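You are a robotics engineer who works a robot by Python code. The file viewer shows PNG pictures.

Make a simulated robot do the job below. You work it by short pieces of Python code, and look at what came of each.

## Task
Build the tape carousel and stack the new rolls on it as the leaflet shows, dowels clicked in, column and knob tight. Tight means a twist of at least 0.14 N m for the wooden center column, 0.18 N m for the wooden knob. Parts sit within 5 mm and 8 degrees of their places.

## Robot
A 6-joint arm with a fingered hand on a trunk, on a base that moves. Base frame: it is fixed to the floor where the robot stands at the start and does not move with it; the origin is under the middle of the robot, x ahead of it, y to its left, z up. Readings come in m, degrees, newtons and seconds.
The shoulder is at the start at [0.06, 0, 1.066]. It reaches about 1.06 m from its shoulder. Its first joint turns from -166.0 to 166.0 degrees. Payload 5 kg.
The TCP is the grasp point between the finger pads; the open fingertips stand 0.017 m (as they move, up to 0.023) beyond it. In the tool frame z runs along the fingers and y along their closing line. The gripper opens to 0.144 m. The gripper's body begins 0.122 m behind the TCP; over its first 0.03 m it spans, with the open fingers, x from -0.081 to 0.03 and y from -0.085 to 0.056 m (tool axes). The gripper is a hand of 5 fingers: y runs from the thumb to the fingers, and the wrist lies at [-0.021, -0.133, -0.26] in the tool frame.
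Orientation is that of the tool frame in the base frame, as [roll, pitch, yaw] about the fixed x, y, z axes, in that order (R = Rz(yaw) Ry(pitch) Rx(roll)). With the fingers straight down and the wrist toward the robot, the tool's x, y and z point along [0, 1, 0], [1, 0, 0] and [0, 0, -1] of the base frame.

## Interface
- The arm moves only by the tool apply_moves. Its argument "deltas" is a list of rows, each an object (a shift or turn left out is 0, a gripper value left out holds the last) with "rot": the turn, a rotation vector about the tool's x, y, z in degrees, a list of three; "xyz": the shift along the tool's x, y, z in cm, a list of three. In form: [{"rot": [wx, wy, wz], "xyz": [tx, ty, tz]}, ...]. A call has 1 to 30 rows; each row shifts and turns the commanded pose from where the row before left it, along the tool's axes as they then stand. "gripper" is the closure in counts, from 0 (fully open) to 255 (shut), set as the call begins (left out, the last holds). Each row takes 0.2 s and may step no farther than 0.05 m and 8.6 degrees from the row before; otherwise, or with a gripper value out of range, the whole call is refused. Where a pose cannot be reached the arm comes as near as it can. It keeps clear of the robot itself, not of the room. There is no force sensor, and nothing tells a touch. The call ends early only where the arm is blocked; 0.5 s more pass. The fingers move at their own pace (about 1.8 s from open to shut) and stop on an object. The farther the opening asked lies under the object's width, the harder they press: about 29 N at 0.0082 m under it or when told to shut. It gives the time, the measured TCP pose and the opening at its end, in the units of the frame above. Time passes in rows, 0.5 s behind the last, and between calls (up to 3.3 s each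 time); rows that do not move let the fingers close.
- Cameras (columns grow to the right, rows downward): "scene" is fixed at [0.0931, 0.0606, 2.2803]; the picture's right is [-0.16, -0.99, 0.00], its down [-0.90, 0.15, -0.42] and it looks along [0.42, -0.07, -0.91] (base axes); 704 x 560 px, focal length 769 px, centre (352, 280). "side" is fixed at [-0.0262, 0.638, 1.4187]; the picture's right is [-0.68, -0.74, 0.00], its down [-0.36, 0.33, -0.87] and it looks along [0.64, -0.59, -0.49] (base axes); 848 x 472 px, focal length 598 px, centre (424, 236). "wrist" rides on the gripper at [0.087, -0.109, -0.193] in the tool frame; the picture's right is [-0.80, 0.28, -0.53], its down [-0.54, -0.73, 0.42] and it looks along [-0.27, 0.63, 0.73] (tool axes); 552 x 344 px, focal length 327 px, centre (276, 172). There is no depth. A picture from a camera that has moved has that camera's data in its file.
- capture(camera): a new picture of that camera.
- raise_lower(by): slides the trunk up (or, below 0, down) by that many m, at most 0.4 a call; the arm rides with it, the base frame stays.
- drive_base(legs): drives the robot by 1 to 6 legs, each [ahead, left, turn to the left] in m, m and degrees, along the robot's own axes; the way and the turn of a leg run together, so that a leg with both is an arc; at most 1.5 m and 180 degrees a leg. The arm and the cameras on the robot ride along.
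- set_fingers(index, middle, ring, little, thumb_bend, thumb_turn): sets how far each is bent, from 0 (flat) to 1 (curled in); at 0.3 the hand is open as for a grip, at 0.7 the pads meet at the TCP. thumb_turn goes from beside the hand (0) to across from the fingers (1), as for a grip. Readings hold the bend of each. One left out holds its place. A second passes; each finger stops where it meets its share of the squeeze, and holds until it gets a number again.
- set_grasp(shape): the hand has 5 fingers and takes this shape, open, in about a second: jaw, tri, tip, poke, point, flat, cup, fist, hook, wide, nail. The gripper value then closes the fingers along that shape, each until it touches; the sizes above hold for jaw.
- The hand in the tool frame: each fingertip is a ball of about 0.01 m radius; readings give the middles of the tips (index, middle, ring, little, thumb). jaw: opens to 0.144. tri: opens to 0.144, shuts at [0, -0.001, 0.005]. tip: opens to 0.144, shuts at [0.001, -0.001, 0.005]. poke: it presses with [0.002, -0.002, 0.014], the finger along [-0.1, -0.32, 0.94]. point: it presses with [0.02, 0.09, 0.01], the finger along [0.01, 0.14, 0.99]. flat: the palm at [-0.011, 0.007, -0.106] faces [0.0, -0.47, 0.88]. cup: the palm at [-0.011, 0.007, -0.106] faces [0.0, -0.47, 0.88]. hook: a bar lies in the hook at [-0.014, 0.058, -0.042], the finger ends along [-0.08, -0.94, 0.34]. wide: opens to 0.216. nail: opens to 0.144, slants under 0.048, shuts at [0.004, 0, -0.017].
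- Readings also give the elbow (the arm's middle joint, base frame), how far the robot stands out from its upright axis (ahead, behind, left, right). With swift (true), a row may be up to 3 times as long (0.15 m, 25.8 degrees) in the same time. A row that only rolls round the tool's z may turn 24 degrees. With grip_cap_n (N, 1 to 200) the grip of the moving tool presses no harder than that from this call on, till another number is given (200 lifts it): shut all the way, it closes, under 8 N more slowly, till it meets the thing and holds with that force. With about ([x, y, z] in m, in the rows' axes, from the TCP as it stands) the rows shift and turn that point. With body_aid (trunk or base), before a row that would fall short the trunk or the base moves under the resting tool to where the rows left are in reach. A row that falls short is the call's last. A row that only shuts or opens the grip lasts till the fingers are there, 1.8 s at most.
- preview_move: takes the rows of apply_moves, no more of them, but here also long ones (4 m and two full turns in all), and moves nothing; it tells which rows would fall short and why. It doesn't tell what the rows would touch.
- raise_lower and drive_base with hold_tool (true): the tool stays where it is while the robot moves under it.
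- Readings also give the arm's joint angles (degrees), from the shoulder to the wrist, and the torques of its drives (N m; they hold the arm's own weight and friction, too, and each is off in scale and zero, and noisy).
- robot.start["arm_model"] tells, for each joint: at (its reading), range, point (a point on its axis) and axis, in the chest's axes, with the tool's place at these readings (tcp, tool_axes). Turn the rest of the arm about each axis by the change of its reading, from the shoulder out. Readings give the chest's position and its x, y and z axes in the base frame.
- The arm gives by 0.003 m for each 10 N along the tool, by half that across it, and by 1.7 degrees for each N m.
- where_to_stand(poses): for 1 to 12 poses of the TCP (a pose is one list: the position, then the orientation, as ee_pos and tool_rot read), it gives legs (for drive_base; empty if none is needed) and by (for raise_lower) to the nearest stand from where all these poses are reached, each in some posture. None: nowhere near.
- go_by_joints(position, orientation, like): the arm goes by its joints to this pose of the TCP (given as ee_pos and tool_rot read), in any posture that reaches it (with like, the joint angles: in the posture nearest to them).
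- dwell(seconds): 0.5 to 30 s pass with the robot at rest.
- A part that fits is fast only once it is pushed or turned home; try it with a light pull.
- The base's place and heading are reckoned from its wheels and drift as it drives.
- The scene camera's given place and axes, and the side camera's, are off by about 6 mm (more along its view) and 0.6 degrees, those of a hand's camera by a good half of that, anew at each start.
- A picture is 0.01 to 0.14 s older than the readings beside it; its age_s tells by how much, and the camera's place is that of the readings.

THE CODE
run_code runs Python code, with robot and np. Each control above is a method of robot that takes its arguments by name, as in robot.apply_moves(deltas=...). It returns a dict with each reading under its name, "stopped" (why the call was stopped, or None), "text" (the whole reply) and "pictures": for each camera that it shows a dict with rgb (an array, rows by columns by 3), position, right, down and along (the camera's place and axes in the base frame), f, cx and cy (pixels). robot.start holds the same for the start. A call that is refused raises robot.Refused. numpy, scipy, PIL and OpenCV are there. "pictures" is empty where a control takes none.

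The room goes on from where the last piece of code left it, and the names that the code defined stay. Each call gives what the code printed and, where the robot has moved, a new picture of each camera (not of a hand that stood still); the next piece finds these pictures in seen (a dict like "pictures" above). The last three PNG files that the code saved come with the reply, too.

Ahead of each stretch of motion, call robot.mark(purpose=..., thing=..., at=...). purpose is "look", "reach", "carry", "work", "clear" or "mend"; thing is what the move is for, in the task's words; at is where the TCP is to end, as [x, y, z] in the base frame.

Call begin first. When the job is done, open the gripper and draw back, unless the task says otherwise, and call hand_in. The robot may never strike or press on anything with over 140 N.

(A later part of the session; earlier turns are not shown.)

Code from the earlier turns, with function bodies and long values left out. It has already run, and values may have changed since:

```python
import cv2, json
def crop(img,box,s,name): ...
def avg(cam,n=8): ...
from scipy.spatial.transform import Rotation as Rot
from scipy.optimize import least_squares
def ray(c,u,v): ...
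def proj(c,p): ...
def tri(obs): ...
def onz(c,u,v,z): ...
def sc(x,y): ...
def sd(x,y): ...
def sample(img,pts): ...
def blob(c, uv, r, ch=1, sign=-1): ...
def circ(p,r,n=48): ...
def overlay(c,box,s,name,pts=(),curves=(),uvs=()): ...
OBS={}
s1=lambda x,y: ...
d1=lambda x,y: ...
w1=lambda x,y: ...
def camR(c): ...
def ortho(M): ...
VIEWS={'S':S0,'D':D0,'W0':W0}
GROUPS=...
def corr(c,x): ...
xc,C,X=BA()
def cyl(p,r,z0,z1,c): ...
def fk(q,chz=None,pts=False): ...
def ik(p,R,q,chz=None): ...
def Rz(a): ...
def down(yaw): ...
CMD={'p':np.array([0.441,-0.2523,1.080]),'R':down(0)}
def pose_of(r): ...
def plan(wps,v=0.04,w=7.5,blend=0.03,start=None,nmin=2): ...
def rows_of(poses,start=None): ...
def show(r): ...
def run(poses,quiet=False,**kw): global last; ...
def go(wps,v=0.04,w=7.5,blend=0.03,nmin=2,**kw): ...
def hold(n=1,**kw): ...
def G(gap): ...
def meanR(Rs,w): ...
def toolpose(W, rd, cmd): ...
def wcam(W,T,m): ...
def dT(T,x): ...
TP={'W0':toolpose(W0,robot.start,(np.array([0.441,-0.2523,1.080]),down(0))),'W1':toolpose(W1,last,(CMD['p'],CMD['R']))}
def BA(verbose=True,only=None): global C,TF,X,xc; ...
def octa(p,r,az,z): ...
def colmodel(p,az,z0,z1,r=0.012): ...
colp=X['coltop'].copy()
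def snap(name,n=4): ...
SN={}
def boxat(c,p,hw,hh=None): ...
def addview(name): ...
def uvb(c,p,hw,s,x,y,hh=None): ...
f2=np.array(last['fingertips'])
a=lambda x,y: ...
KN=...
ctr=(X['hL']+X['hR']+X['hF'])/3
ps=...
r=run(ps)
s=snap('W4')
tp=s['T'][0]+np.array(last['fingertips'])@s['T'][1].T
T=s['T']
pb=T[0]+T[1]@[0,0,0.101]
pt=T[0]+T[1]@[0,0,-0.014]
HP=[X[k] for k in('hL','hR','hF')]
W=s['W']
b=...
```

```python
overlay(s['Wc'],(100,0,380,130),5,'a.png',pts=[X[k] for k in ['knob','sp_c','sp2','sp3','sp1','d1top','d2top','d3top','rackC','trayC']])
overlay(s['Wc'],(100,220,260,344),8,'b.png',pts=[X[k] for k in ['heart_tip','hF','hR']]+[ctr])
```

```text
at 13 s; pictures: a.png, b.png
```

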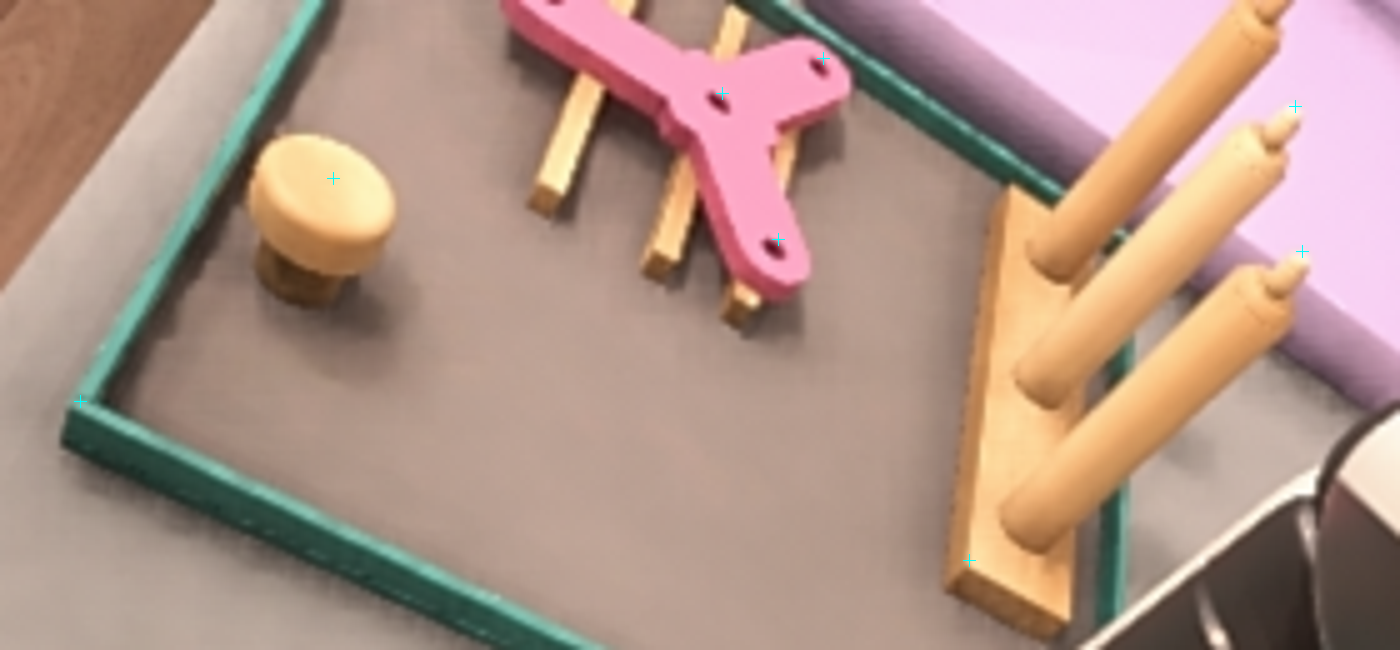

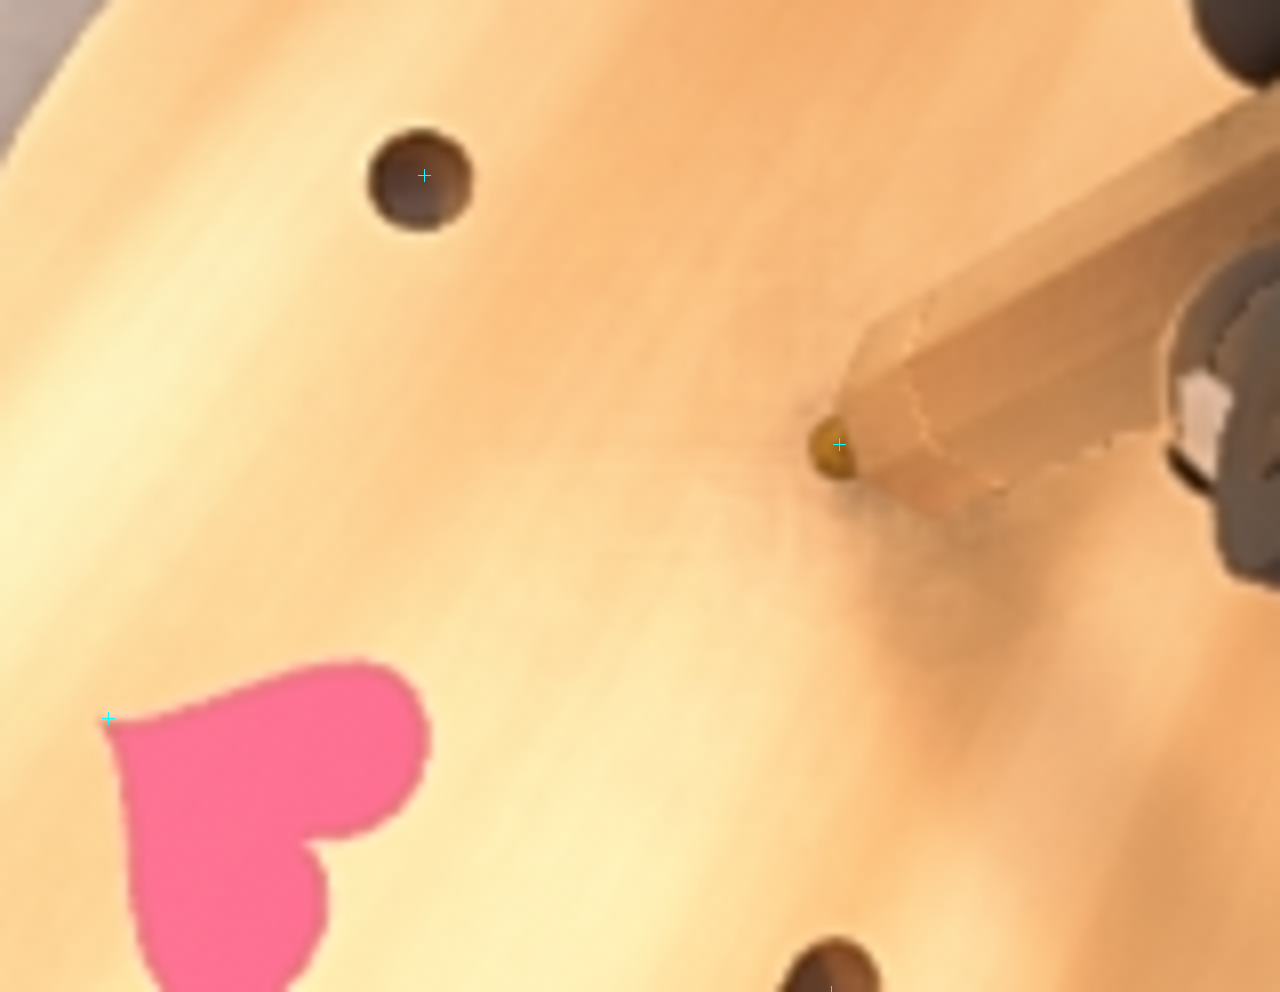

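```python
OBS['heart_tip'].append(('W4',(100+103/8,220+722/8)))
OBS['sp1'].append(('W4',(100+820/5,66/5)));OBS['rackC'].append(('W4',(100+963/5,570/5)));OBS['knob'].append(('W4',(100+328/5,187/5)))
OBS['d2top']+= [('W2',(100+338/6,20+122/6)),('W4',(100+1291/5,113/5))];OBS['d3top']+=[('W2',(100+778/6,20+655/6)),('W4',(100+1298/5,259/5))]
GROUPS=[g for g in GROUPS if 'd1top' not in g]
BA(only=['hL','hR','hF','coltop','d1top','d2top','d3top','rackC','orange','white','knob','sp_c'])
ctr=(X['hL']+X['hR']+X['hF'])/3;print('ctr',ctr)
W4c=C['W4'];D4=corr(s['D'],-0*xc[6:12]);D4=dict(C['D'],rgb=s['D']['rgb'])
b0=boxat(s['Wc'],pb+[0,0,.02],100);b1=boxat(s['D'],pb+[0,0,.04],70)
wv=[(100+x/8,220+y/8) for x,y in [(868,325),(838,393),(860,480),(943,517)]]
wtop=[(b0[0]+x/5,b0[1]+y/5) for x,y in [(748,281),(728,338),(750,408),(812,440)]]
def colpts(x,z,r=0.012):
    R=Rot.from_rotvec([x[3],x[4],0]).as_matrix();return x[:3]+octa([0,0],r,x[5],z)@R.T
def axpt(x,z): return x[:3]+Rot.from_rotvec([x[3],x[4],0]).as_matrix()@[0,0,z]
def resf(x):
    r=[];q=proj(W4c,colpts(x,0,x[6]))
    for u in wv: r+=list(q[np.argmin(np.linalg.norm(q-u,axis=1))]-u)
    q=proj(W4c,colpts(x,0.115,x[6]))
    for u in wtop: r+=list(q[np.argmin(np.linalg.norm(q-u,axis=1))]-u)
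    r+=list(proj(W4c,axpt(x,0.135))-(b0[0]+888/5,b0[1]+298/5))
    q=proj(D4,colpts(x,0,x[6]));r+=[2*(q[:,0].min()-(b1[0]+443/7)),2*(q[:,0].max()-(b1[0]+532/7)),q[:,1].max()-(b1[1]+650/7)]
    q=proj(D4,colpts(x,0.06,x[6]));r+=[2*(q[:,0].min()-(b1[0]+440/7)),2*(q[:,0].max()-(b1[0]+532/7))]
    return np.array(r)
o=least_squares(resf,np.r_[pb,0,0,95,0.012],x_scale=[.001]*3+[.01,.01,1,.001]);xo=o.x;print(np.round(o.fun,2));print('bottom',xo[:3],'tilt',np.degrees(xo[3:5]),xo[5:],'off mm',(xo[:3]-ctr)*1000)
T=TF['W4'];print('tool',T[0],'bottom in tool',T[1].T@(xo[:3]-T[0]),'top in tool',T[1].T@(axpt(xo,.115)-T[0]))
overlay(W4c,(185,205,315,300),9,'a.png',curves=[colpts(xo,0,xo[6]),colpts(xo,.115,xo[6]),circ(ctr,0.003)])
overlay(D4,(395,140,440,245),10,'b.png',curves=[colpts(xo,0,xo[6]),colpts(xo,.06,xo[6]),circ(ctr,0.003),circ(ctr+[0,0,.014],0.003)],pts=[axpt(xo,.135)])
```

```text
S [ 1.4  0.8 12.6] [-0.22  0.68 -0.04]
D [-1.8  3.1 -3.9] [ 0.15 -0.33  0.16]
M [-0.1  1.5  2.5] [-0.05  0.1   0.01]
W0 [-0.1 -0.4 -0.1] [ 0.01  0.05 -0.12]
W1 [-0.   0.5 -0.1] [0.   0.04 0.05]
W2 [-0.1  0.  -0.3] [-0.02 -0.06  0.05]
W4 [ 0.3 -0.1  0.6] [ 0.09  0.02 -0.01]
d1top [0.6672 0.4554 1.0049] [1.8 1.2 1.6] S:[-0.8 -0.4] D:[0.6 0.2]
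d2top [0.6873 0.3884 1.0054] [1. 1. 1.] S:[-0.7 -0.4] D:[ 0.1 -0.3] W2:[-0.2  0.3] W4:[0.2 0. ]
d3top [0.7075 0.3215 1.0054] [1.  0.8 1. ] S:[-0.4 -0.7] D:[ 0.1 -0.3] W2:[-0.4  0.3] W4:[0.4 0.1]
coltop [0.7285 0.2493 1.0003] [1.1 0.7 1.2] S:[0.1 0.5] D:[0.2 0.3] W1:[ 0. -0.] W2:[ 0.2 -0.1]
sp_c [0.5484 0.3785 0.887 ] [0.9 0.9 1. ] S:[0.2 0.1] D:[-0.1 -0.1] W4:[ 0.1 -0.1]
knob [0.5032 0.2166 0.8977] [0.9 0.9 1.1] S:[ 0.1 -0. ] D:[0.3 0.2] W4:[ 0.3 -0.1]
hL [0.7292 0.0521 0.8818] [0.8 0.6 0.9] S:[-0.1  0. ] D:[0.  0.1] W0:[ 0. -0.] W1:[0. 0.]
hR [ 0.7293 -0.0521  0.8817] [0.8 0.7 0.9] S:[0.1 0. ] D:[ 0.  -0.1] W0:[ 0.1 -0.1] W1:[-0.2 -0. ]
hF [ 0.6393 -0.0003  0.8818] [0.6 0.5 0.9] S:[0.1 0. ] D:[ 0.1 -0.1] W0:[-0.1  0. ] W1:[-0.1 -0.2] W4:[-0.1  0.1]
white [ 0.8272 -0.4186  0.8941] [1.6 1.4 1.3] S:[-0. -0.] D:[0. 0.]
orange [ 0.6318 -0.2324  0.8794] [1.  0.9 1.1] S:[-0.   0.2] D:[-0.2 -0.2] W0:[0.1 0.1]
rackC [0.6975 0.2868 0.8786] [0.9 0.8 1.2] S:[-0.1 -0.4] D:[0.3 0. ] W1:[-0.1  1. ] W2:[ 0.2 -0.5] W4:[ 0.  -0.4]
D W0 [ 1.6 -1. ] D W0 [0.4 0.5] D W0 [-0.2  0.2] D W0 [-0.5 -0.1] S W0 [-0.8 -0.7] W0 W0 [0.1 0.2] W0 W0 [-0.5 -0.1] W0 W0 [ 0.3 -0.3] W1 W1 [0.3 0.1] W1 W1 [ 0.5 -0.4] D W1 [-0.1  0.8] D W1 [0.  0.4] D W1 [-0.1  0.2] W2 W2 [ 0.  -0.3] W2 W2 [0.4 0.3] D W2 [0.1 0.5] D W2 [-0.3  0. ] D W2 [0.3 0.1] ctr [ 0.69923595 -0.00010623  0.88180029]
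[ 0.05 -0.13 -0.23  0.76  0.5  -0.07 -0.92 -0.29 -0.68 -0.6  -0.54  0.03  0.61 -0.33 -0.15 -0.19  0.56  0.9  -0.26 -0.27 -0.72 -0.01 -0.19]
bottom [0.70110237 0.00147892 0.90729575] tilt [ 0.24230657 -0.42419638] [96.34832786  0.01142096] off mm [ 1.86642365  1.58514965 25.49545923]
tool [ 0.69989404 -0.00001129  1.00815659] bottom in tool [-0.00154948  0.00101564  0.10086207] top in tool [-0.00040837  0.00102229 -0.01413227]
at 13 s; pictures: a.png, b.png
```

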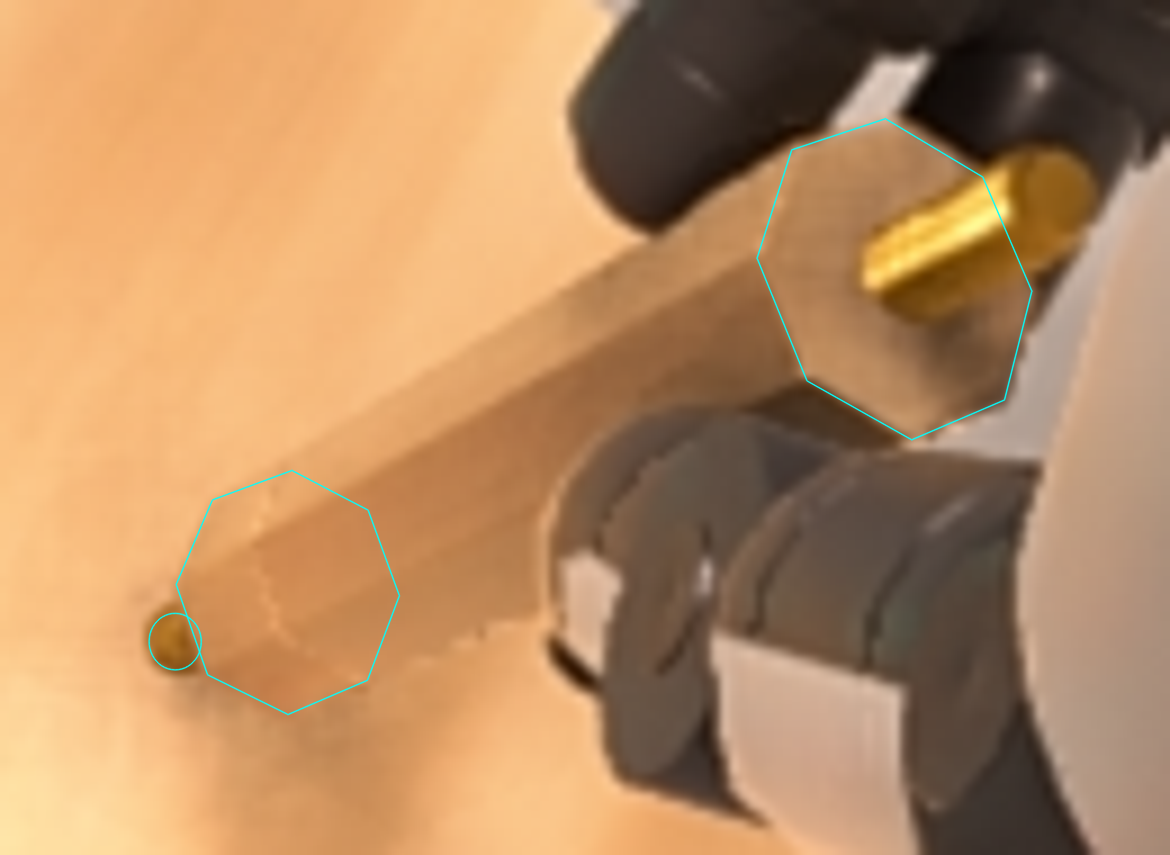

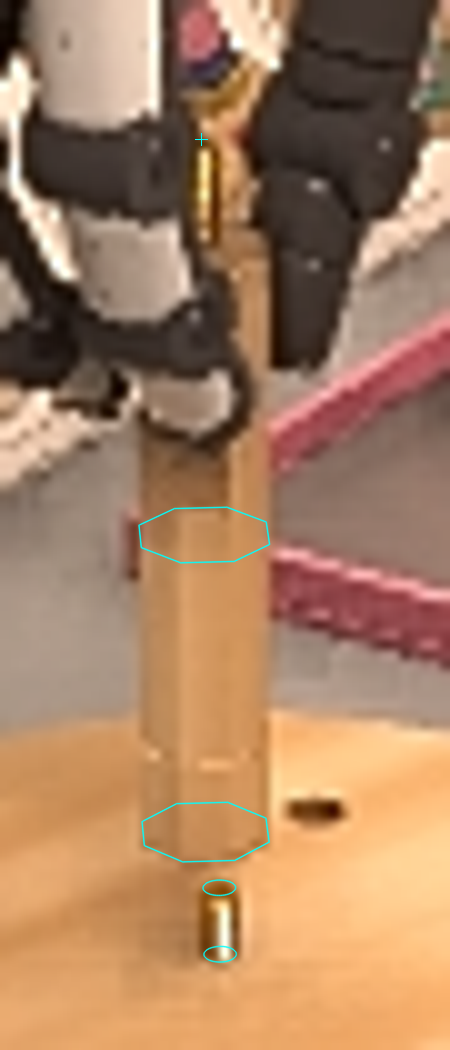

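```python
robot.mark(purpose='carry',thing='wooden center column',at=[0.698,-0.0015,0.992])
Rfix=Rot.from_rotvec(-xo[3:5].tolist()[0]*np.array([1,0,0])-xo[4]*np.array([0,1,0])).as_matrix()
bt=np.array([-0.00155,0.001,0.1009])
pbot=CMD['p']+CMD['R']@bt+np.array([-0.0018,-0.0016,0]);Rn=Rfix@CMD['R']
pn=pbot-Rn@bt
r=run([(pn-[0,0,.004],Rn),(pn-[0,0,.008],Rn),(pn-[0,0,.011],Rn),(pn-[0,0,.014],Rn),(pn-[0,0,.016],Rn)]);print(r['fingertips'])
s=snap('W5')
def vside(s): return dict(C['D'],rgb=s['D']['rgb'])
overlay(vside(s),(395,150,440,255),10,'b.png',curves=[circ(ctr,0.003),circ(ctr+[0,0,.0095],0.012)])
overlay(s['Wc'],(185,205,315,300),9,'a.png',curves=[colpts(np.r_[ctr+[0,0,.0095],0,0,96],0,.0114),colpts(np.r_[ctr+[0,0,.0095],0,0,96],.115,.0114)])
```

```text
t 14.2 pos [ 0.6975 -0.0026  0.995 ] err mm [-0.2 -1.6  3. ] rot err [-0.11  0.15 -0.2 ] gap 0.0169 stopped None q [11.2, 43.9, 0.0, 56.5, -1.3, 111.4, -144.9] tq [0.84, -25.91, 1.11, -12.91, 1.79, 0.81, 0.29]
[[0.0116, 0.014, 0.0045], [-0.0128, 0.016, 0.0043], [-0.0356, -0.0058, -0.0928], [-0.0517, -0.0077, -0.1001], [-0.0014, -0.0181, 0.0025]]
at 14 s; pictures: scene, wrist, side, b.png, a.png
```

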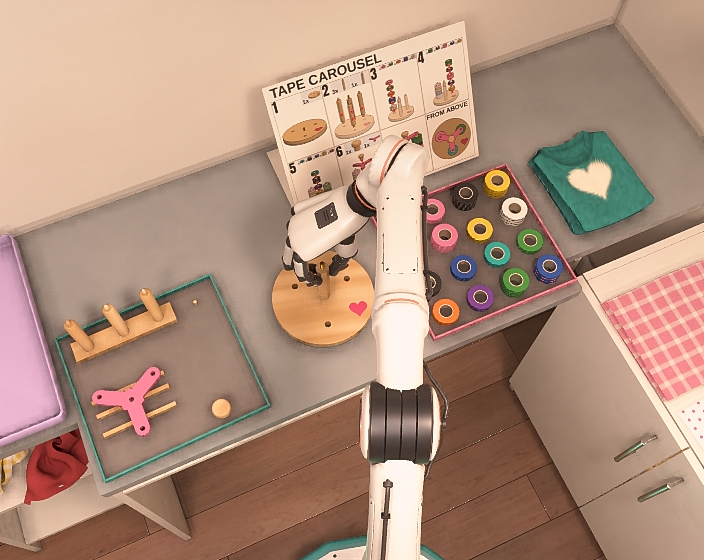

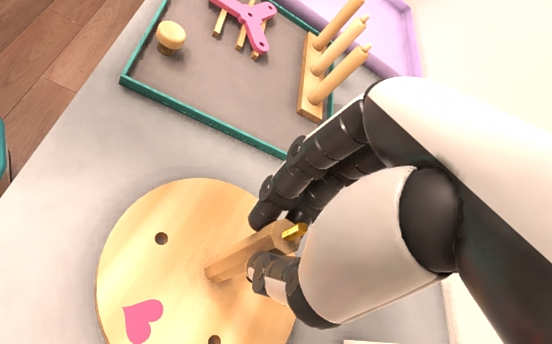

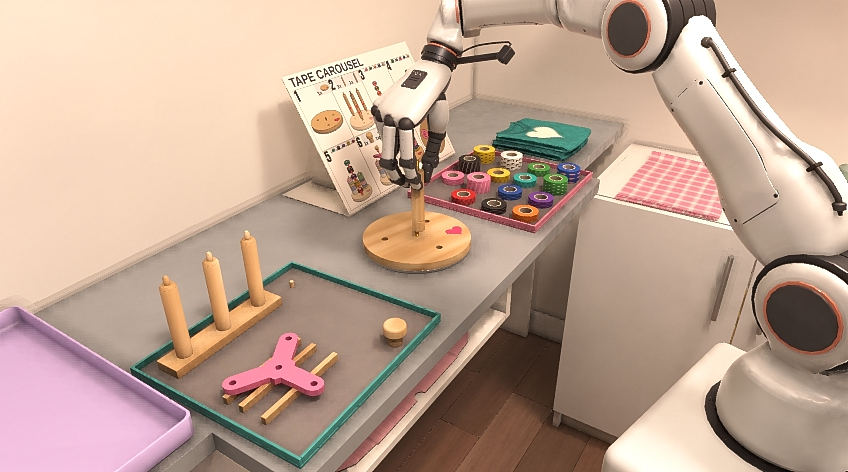

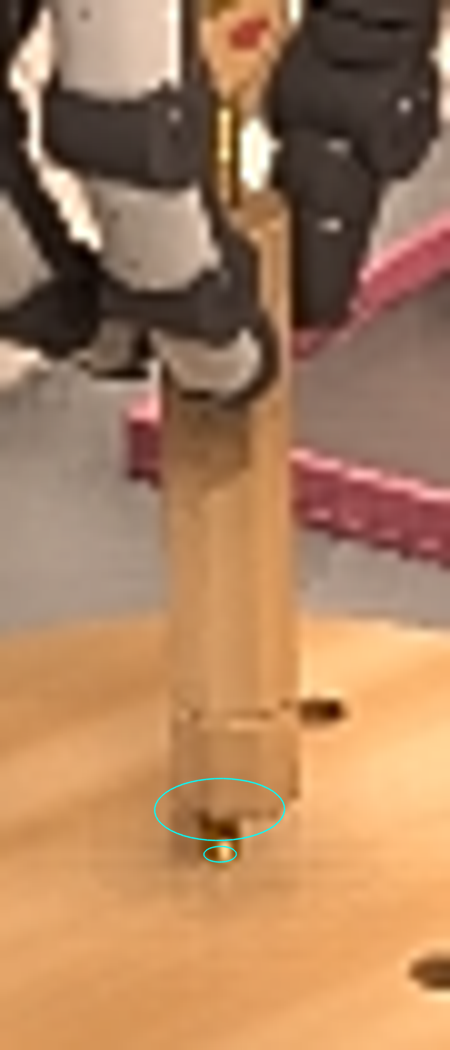

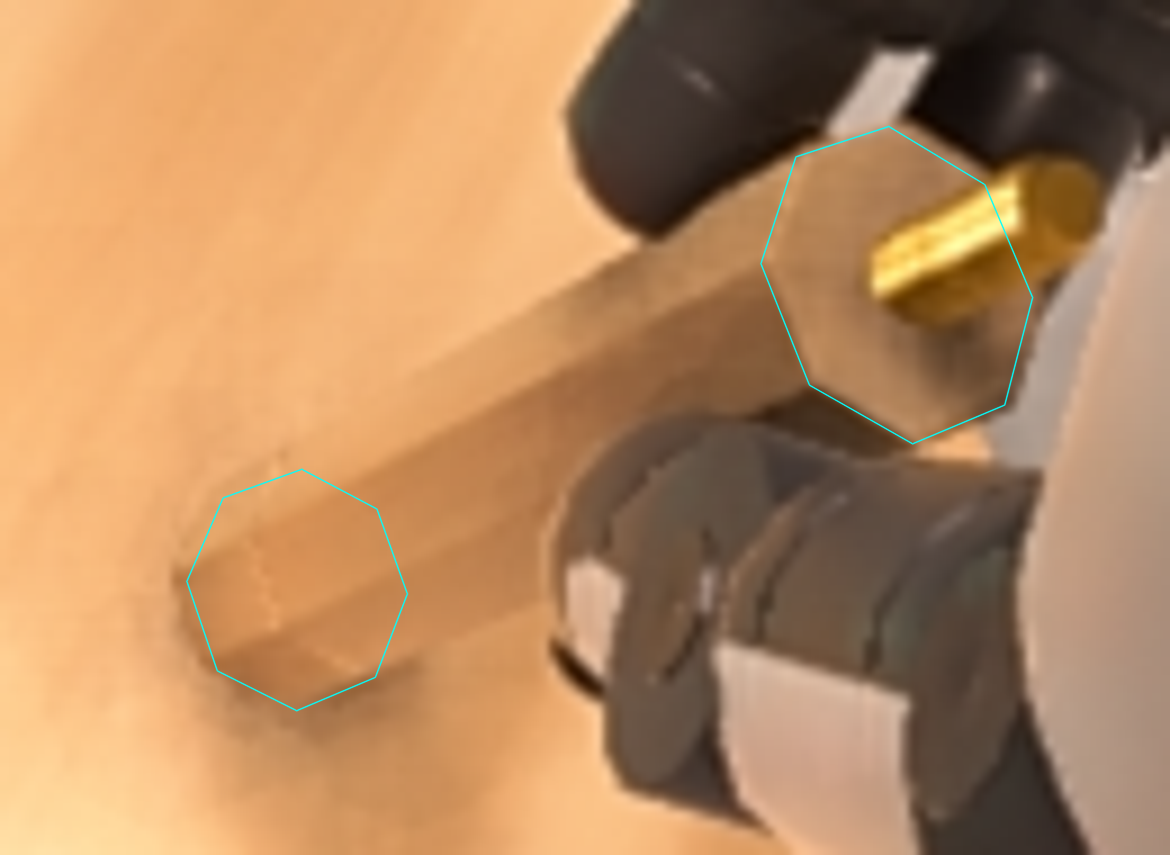

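```python
def gradpeak(prof,ts,sig=None):
    g=np.linalg.norm(np.gradient(prof,ts,axis=0),axis=-1)
    w=g*(np.exp(-.5*(ts/sig)**2) if sig else 1)
    i=int(np.argmax(w[1:-1]))+1
    while 0<i<len(g)-1 and (g[i+1]>g[i] or g[i-1]>g[i]): i+= 1 if g[i+1]>g[i-1] else -1
    lo=i;hi=i
    while lo>0 and g[lo-1]>0.6*g[i] and g[lo-1]<=g[lo]*1.02:lo-=1
    while hi<len(g)-1 and g[hi+1]>0.6*g[i] and g[hi+1]<=g[hi]*1.02:hi+=1
    ww=g[lo:hi+1]-0.55*g[i];return (ts[lo:hi+1]*ww).sum()/ww.sum(),g[i]
def smooth(c): 
    if '_sm' not in c or c.get('_id')!=id(c['rgb']): c['_sm']=cv2.GaussianBlur(c['rgb'].astype(np.float32),(0,0),0.5);c['_id']=id(c['rgb'])
    return c['_sm']
def edge_line(c,a,b,rng=3.5,sig=2.5):
    L=np.linalg.norm(b-a);t=(b-a)/L;n=np.array([-t[1],t[0]]);ts=np.arange(-rng,rng+.01,0.125)
    P=a+np.linspace(0,1,max(4,int(L*2)))[:,None]*(b-a)
    prof=sample(smooth(c),P[:,None,:]+ts[None,:,None]*n).mean(0);o,g=gradpeak(prof,ts,sig);return (a+b)/2+o*n,n,g
def edge_curve(c,P3,rng=3,sig=2.5,closed=True):
    q=proj(c,P3);t=np.roll(q,-1,0)-np.roll(q,1,0)
    if not closed:t[0]=q[1]-q[0];t[-1]=q[-1]-q[-2]
    t/=np.linalg.norm(t,axis=1)[:,None];n=np.c_[-t[:,1],t[:,0]];ts=np.arange(-rng,rng+.01,0.125);out=[]
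    Hh,Ww=c['rgb'].shape[:2];im=smooth(c)
    for i in range(len(q)):
        if not(rng<q[i,0]<Ww-rng and rng<q[i,1]<Hh-rng):continue
        prof=np.mean([sample(im,q[i]+k*t[i]+ts[:,None]*n[i]) for k in(-.7,0,.7)],0);o,g=gradpeak(prof,ts,sig);out.append((i,q[i]+o*n[i],n[i],g,prof[0],prof[-1]))
    return out
def iswood(c): return c[0]>120 and c[0]>c[1]*1.03 and c[1]>c[2]*1.12 and c[1]>0.55*c[0]
def refine_wrist(s,holes=('hL','hR','hF'),extra=(),verbose=True,rim=True):
    # refine the tool pose of a snap against the base's holes and rim
    x=np.zeros(6)
    for it in range(3):
        c=wcam(s['W'],dT(s['T'],x),xc[12:18]);E=[]
        cur=[(circ(X[k],RH,24),0.3) for k in holes]+([(circ(ctr,RB,120),0.6)] if rim else [])+list(extra)
        for j,(P3,sg) in enumerate(cur):
            for i,u,n,g,a,b in edge_curve(c,P3,rng=3.5 if it==0 else 2.5):
                if j<len(holes):
                    ins,out=(a,b) if a.sum()<b.sum() else (b,a)
                    if not(iswood(out) and ins.sum()<0.75*out.sum()):continue
                elif rim and j==len(holes):
                    far=(P3[i]-ctr)[:2]@(c['position']-P3[i])[:2]<0
                    if not(far and (iswood(a)!=iswood(b)) and min(a.sum(),b.sum())>330):continue
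                if g>8:E.append((P3[i],u,n,sg))
        if not E: print('no edges');break
        P3=np.array([e[0] for e in E]);U=np.array([e[1] for e in E]);N=np.array([e[2] for e in E]);SG=np.array([e[3] for e in E])
        f=lambda x:np.r_[((proj(wcam(s['W'],dT(s['T'],x),xc[12:18]),P3)-U)*N).sum(1)/SG,x/np.array([.0008]*3+[np.radians(.12)]*3)]
        o=least_squares(f,x,loss='cauchy',f_scale=1.5,x_scale=0.001);x=o.x
    s['Tr']=dT(s['T'],x);s['Wr']=wcam(s['W'],s['Tr'],xc[12:18])
    if verbose and E:print('refine',len(E),np.round(x[:3]*1000,2),np.round(np.degrees(x[3:]),2),'med res',np.median(np.abs(o.fun[:-6]*SG)).round(2),'tool',s['Tr'][0].round(4))
    return s['Wr']
# sizes of rim and holes from the calibrated views
for nm,c in [('W1',C['W1']),('W4',C['W4']),('S',C['S']),('W0',C['W0'])]:
    for P,r0 in[(X['hF'],0.005),(ctr,0.1005)]:
        E=edge_curve(c,circ(P,r0,60));pp=np.array([onz(c,*e[1],P[2]) for e in E if (r0<.01 or (circ(P,r0,60)[e[0]]-ctr)[:2]@(c['position']-ctr)[:2]<0)])
        o=least_squares(lambda x:np.linalg.norm(pp[:,:2]-x[:2],axis=1)-x[2],np.r_[P[:2],r0],loss='cauchy',f_scale=0.0003);print(nm,np.round((o.x[:2]-P[:2])*1000,2),round(o.x[2],5))
```

```text
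W1 [-0.06 -0.2 ] 0.00597
W1 [ 0.35 -0.43] 0.10027
W4 [0.06 0.09] 0.006
W4 [0.27 0.34] 0.10044
S [0.04 0.11] 0.00583
S [-0.25  0.23] 0.10051
W0 [ 0.04 -0.16] 0.00586
W0 [ 0.25 -0.22] 0.10017
at 14 s; pictures: none, as the robot has not moved
```

```python
RH=0.00593;RB=0.1003
def isdark(c): return c.sum()<260 or abs(c[0]-c[2])<0.18*c[0] and c.sum()<420
def fit_col(x0,views,verbose=True,zprior=0.001):
    x=np.array(x0[:6],float);r=0.0116
    for it in range(4):
        E=[]
        for c,zr in views:
            V=colpts(x,0,r);cp=np.array(c['position']);ce=axpt(x,0)
            fn=[((V[i]+V[(i+1)%8])/2-ce)@(cp-V[i])>0 for i in range(8)]
            for i in range(8):
                if fn[i]!=fn[i-1]:
                    for z0,z1 in zr:
                        u,n,g=edge_line(c,proj(c,colpts(x,z0,r)[i]),proj(c,colpts(x,z1,r)[i]),rng=3 if it<2 else 2)
                        if g>3:E.append((c,i,i,(z0+z1)/2,u,n))
                if fn[i]:
                    a,b=proj(c,V[i]),proj(c,V[(i+1)%8])
                    if np.linalg.norm(a-b)>3:
                        u,n,g=edge_line(c,a+.2*(b-a),a+.8*(b-a),rng=2.5)
                        if g>3:E.append((c,i,(i+1)%8,0,u,n))
        def f(y):
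            return np.r_[[(proj(c,(colpts(y,z,y[6])[i]+colpts(y,z,y[6])[j])/2)-u)@n/0.3 for c,i,j,z,u,n in E],(y[2]-x0[2])/zprior,(y[3:5]-x0[3:5])/0.02,(y[5]-x0[5])/3,(y[6]-0.0116)/0.0005]
        o=least_squares(f,np.r_[x,r],loss='cauchy',f_scale=1.5,x_scale=[.001]*3+[.01,.01,1,.001]);x=o.x[:6];r=o.x[6]
    if verbose:print('col off mm',np.round((x[:3]-ctr)*1000,2),'tilt',np.degrees(x[3:5]).round(2),'az',x[5].round(1),'r',r.round(4),'res',np.round(o.fun[:len(E)]*.3,1))
    return np.r_[x,r]
ZW=[(0.002,0.014),(0.02,0.038)];ZD=[(0.002,0.014),(0.02,0.04),(0.04,0.06)]
for nm,g0 in [('W4',xo[:6]),('W5',np.r_[ctr+[-.0015,-.002,.0135],0,0,96])]:
    s=SN[nm];c=refine_wrist(s);y=fit_col(g0,[(c,ZW),(vside(s),ZD)]);T=s['Tr'];print(' bottom in tool',T[1].T@(y[:3]-T[0]),' top',T[1].T@(axpt(y,.115)-T[0]))
overlay(vside(s),(395,150,440,255),10,'b.png',curves=[circ(ctr,0.003),colpts(y,0,y[6]),colpts(y,.06,y[6])])
overlay(c,(185,205,315,300),9,'a.png',curves=[colpts(y,0,y[6]),colpts(y,.115,y[6])])
```

```text
refine 75 [ 0.26 -0.    0.05] [ 0.03  0.04 -0.12] med res 0.08 tool [0.6999 0.0001 1.0076]
col off mm [ 1.84  1.3  24.77] tilt [ 0.18 -0.33] az 95.9 r 0.0115 res [-0.  -0.1 -0.1  0.2 -0.5  0.1  0.  -1.8 -0.   0.   0.   0.   0.2  0.1 -0.1  0.2]
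 bottom in tool [-0.0015546   0.00072026  0.10099519]  top [-0.00055398  0.00070234 -0.01400046]
refine 71 [-0.42 -0.22  1.25] [ 0.02  0.08 -0.19] med res 0.09 tool [ 0.6971 -0.0025  0.9955]
col off mm [-2.98 -1.96 13.25] tilt [-1.06  1.28] az 95.8 r 0.0117 res [-0.  -0.   0.  -0.1 -0.1  0.2  0.  -1.6  0.1  0.1 -0.3  0.2  0.1  0.2  0.   0.9]
 bottom in tool [-0.00042456  0.00091763  0.10049873]  top [-0.00177216  0.0023697  -0.0144842 ]
at 14 s; pictures: b.png, a.png
```

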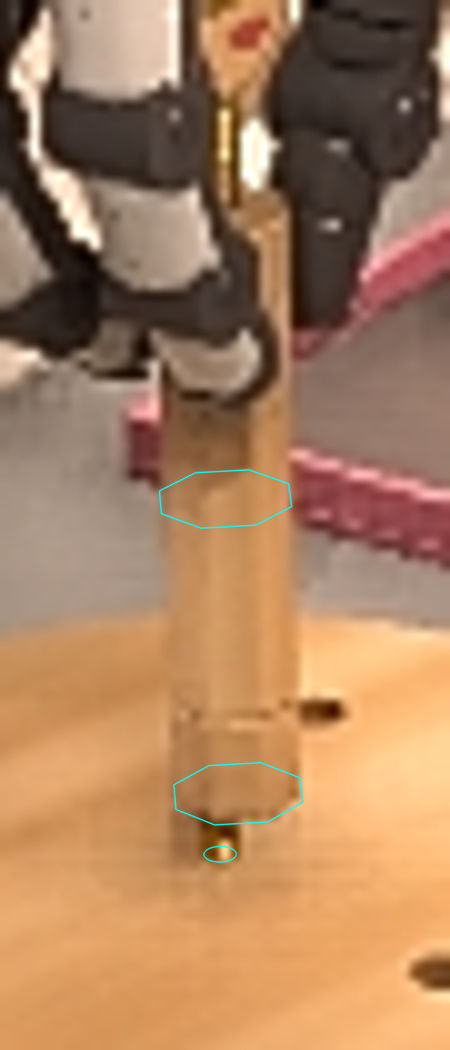

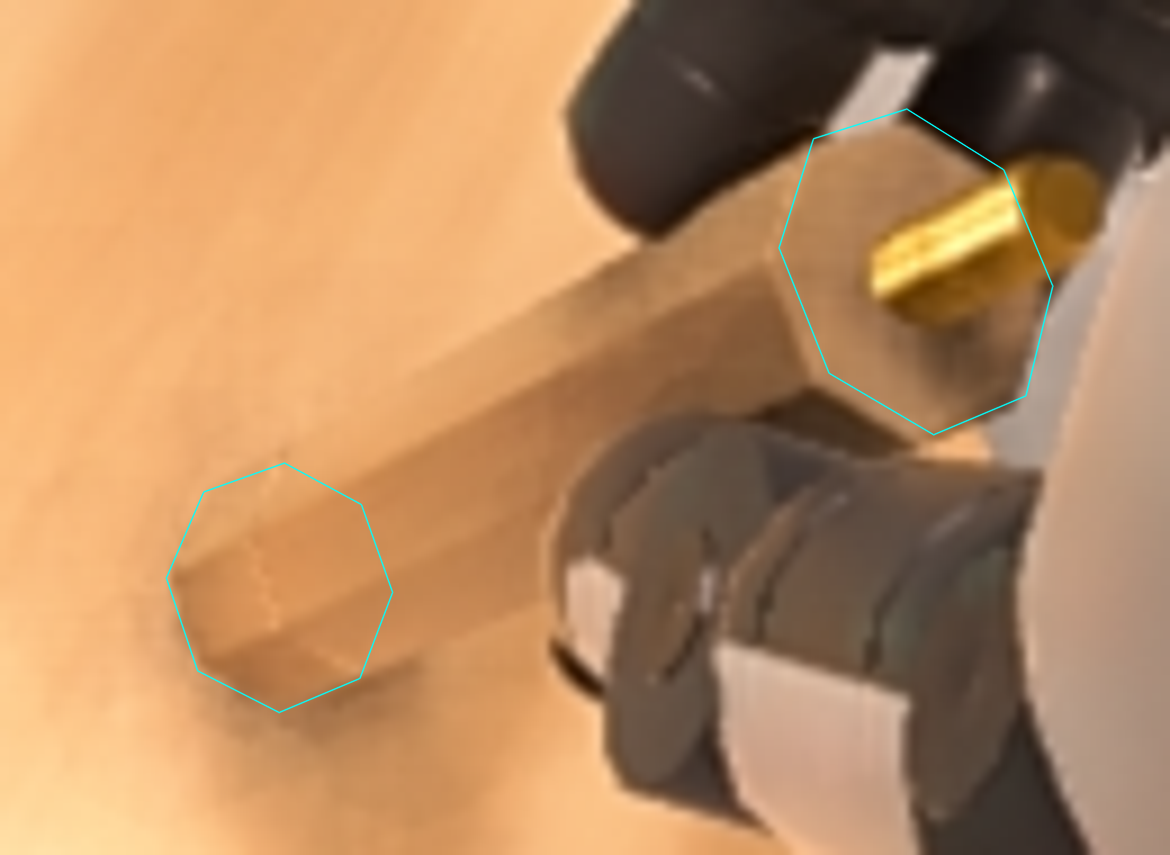

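```python
p=CMD['p'].copy();R=CMD['R']
r=run([(p+[0.0002,0.0002,0.003],R),(p+[0.0018,0.0014,0.003],R),(p+[0.0021,0.0016,0.002],R)]);print(r['fingertips'])
s=snap('W6');c=refine_wrist(s);y=fit_col(np.r_[ctr+[0,0,.013],0,0,96],[(c,ZW+[(0.1,0.112)]),(vside(s),ZD)]);T=s['Tr'];print(' bottom in tool',T[1].T@(y[:3]-T[0]),' top',T[1].T@(axpt(y,.115)-T[0]))
overlay(vside(s),(395,150,440,255),8,'b.png',curves=[circ(ctr,0.003),colpts(y,0,y[6]),colpts(y,.06,y[6])])
overlay(c,(185,205,315,300),7,'a.png',curves=[colpts(y,0,y[6]),colpts(y,.115,y[6])])
```

```text
t 15.1 pos [ 0.6998 -0.0005  0.9964] err mm [-0.  -1.1  2.4] rot err [-0.32  0.23 -0.2 ] gap 0.0169 stopped None q [10.9, 44.3, 0.0, 55.8, -1.5, 111.7, -144.5] tq [0.88, -27.99, 1.59, -13.8, 2.13, 1.39, 0.39]
[[0.0116, 0.014, 0.0045], [-0.0128, 0.016, 0.0043], [-0.0356, -0.0058, -0.0928], [-0.0517, -0.0077, -0.1001], [-0.0014, -0.0181, 0.0025]]
refine 72 [-0.41 -0.02  0.53] [ 0.06  0.12 -0.2 ] med res 0.09 tool [ 0.699  -0.      0.9959]
col off mm [-2.98 -1.76 14.47] tilt [-2.    2.42] az 94.9 r 0.0117 res [ 0.1 -0.2  0.1  0.  -0.1 -0.2  0.1  0.1  0.1 -0.1  0.6 -0.1 -0.   0.2  0.   0.1  0.2  0.1  0.4]
 bottom in tool [ 0.00151829 -0.00092981  0.09970189]  top [-0.00203139  0.00191948 -0.015208  ]
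at 15 s; pictures: scene, wrist, side, b.png, a.png
```

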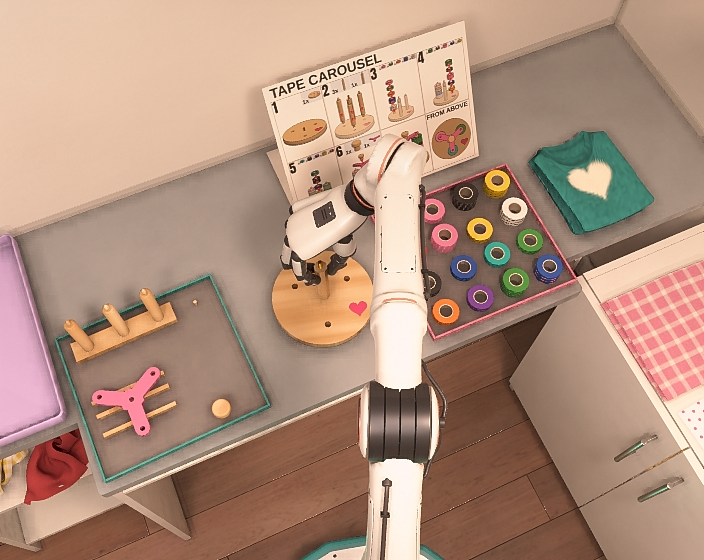

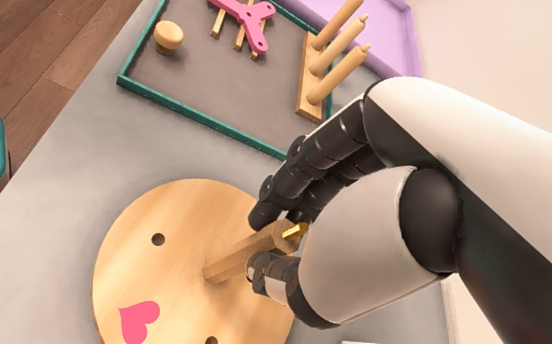

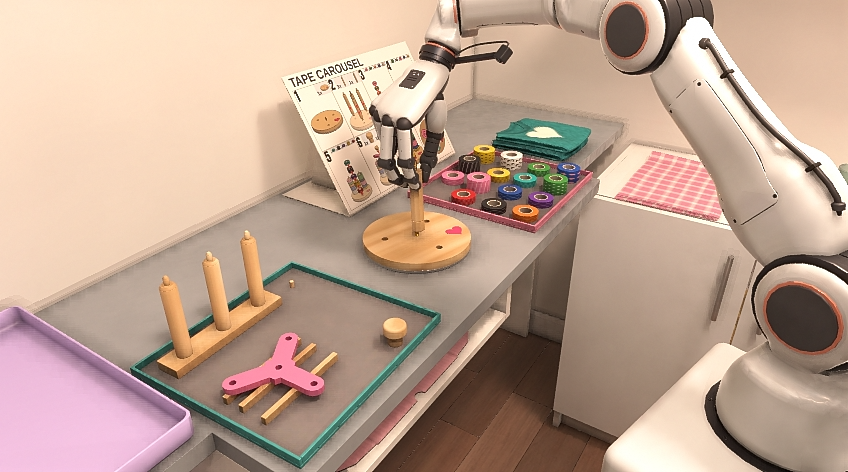

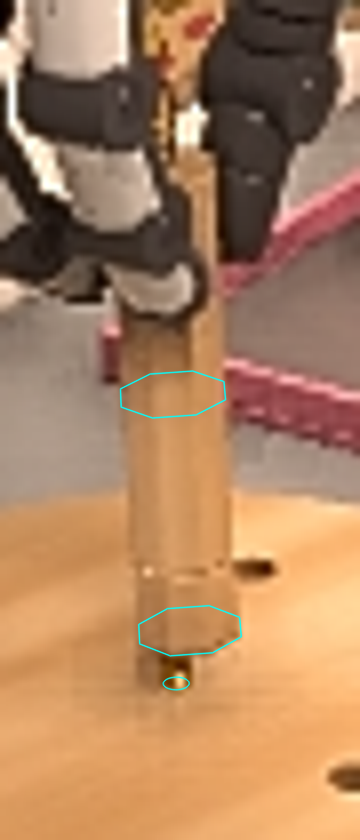

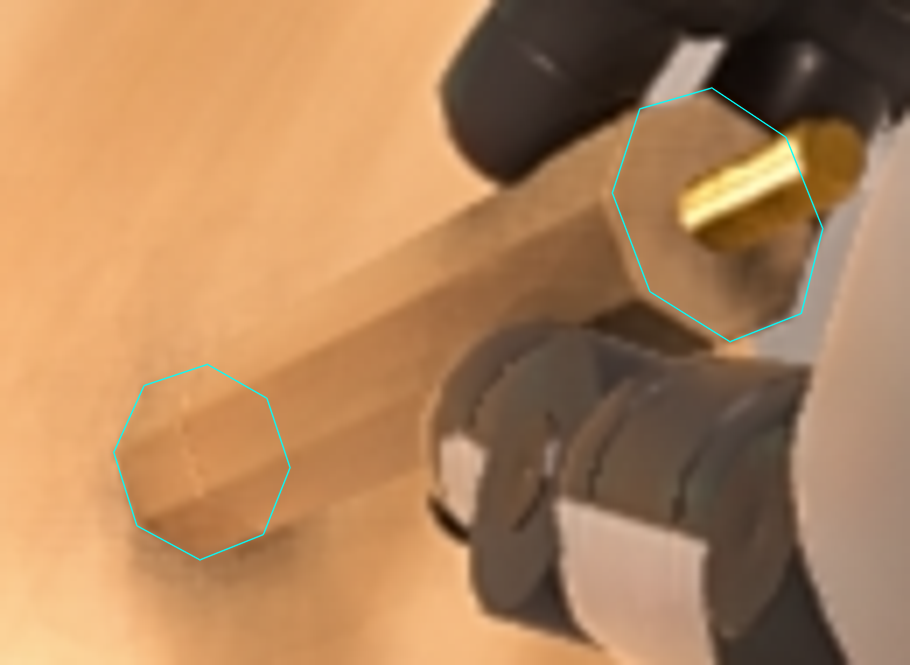

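```python
robot.mark(purpose='mend',thing='wooden center column',at=[0.70,0.001,0.999])
p=CMD['p'].copy();R=CMD['R']
r=run([(p+[0,0,0.003],R),(p+[0,0,0.0055],R)]);print(r['fingertips'])
def fit_col2(s,x0,ZD=ZD):
    # as fit_col, with the top stud's tip in the hand picture
    c=s['Wr'];y=fit_col(x0,[(c,ZW),(vside(s),ZD)],verbose=False)
    return y
s=snap('W7');c=refine_wrist(s);y=fit_col(np.r_[ctr+[-.002,-.001,.017],-.02,.02,96],[(c,ZW+[(0.1,0.112)]),(vside(s),ZD)]);T=s['Tr'];print(' bottom in tool',T[1].T@(y[:3]-T[0]),' top',T[1].T@(axpt(y,.115)-T[0]))
overlay(vside(s),(395,150,440,255),10,'b.png',curves=[circ(ctr,0.003)])
overlay(c,(185,205,315,300),9,'a.png',curves=[colpts(y,0,y[6]),colpts(y,.115,y[6])],pts=[axpt(y,.135)])
```

```text
t 16.5 pos [0.7004 0.001  0.9992] err mm [ 0.6  0.4 -0.3] rot err [-0.12  0.25 -0.3 ] gap 0.0169 stopped None q [10.8, 44.1, 0.0, 55.8, -1.6, 112.0, -144.5] tq [1.82, -30.51, 1.16, -15.53, 2.3, 1.56, 0.38]
[[0.0116, 0.014, 0.0045], [-0.0128, 0.016, 0.0043], [-0.0356, -0.0058, -0.0928], [-0.0517, -0.0077, -0.1001], [-0.0014, -0.0181, 0.0025]]
refine 69 [-0.97 -0.42 -0.16] [-0.    0.06 -0.15] med res 0.09 tool [0.6984 0.0007 0.9992]
col off mm [-2.51  1.15 17.15] tilt [-0.82  1.62] az 96.2 r 0.0116 res [ 0.1 -0.1 -0.1 -0.2 -0.  -0.1  0.   0.   0.1  0.2 -0.2  0.6  0.2 -0.3  0.2  0.2 -0.   0.4]
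 bottom in tool [0.00022943 0.00085531 0.10027648]  top [-0.0014875   0.00176499 -0.0147071 ]
at 17 s; pictures: scene, wrist, side, b.png, a.png
```

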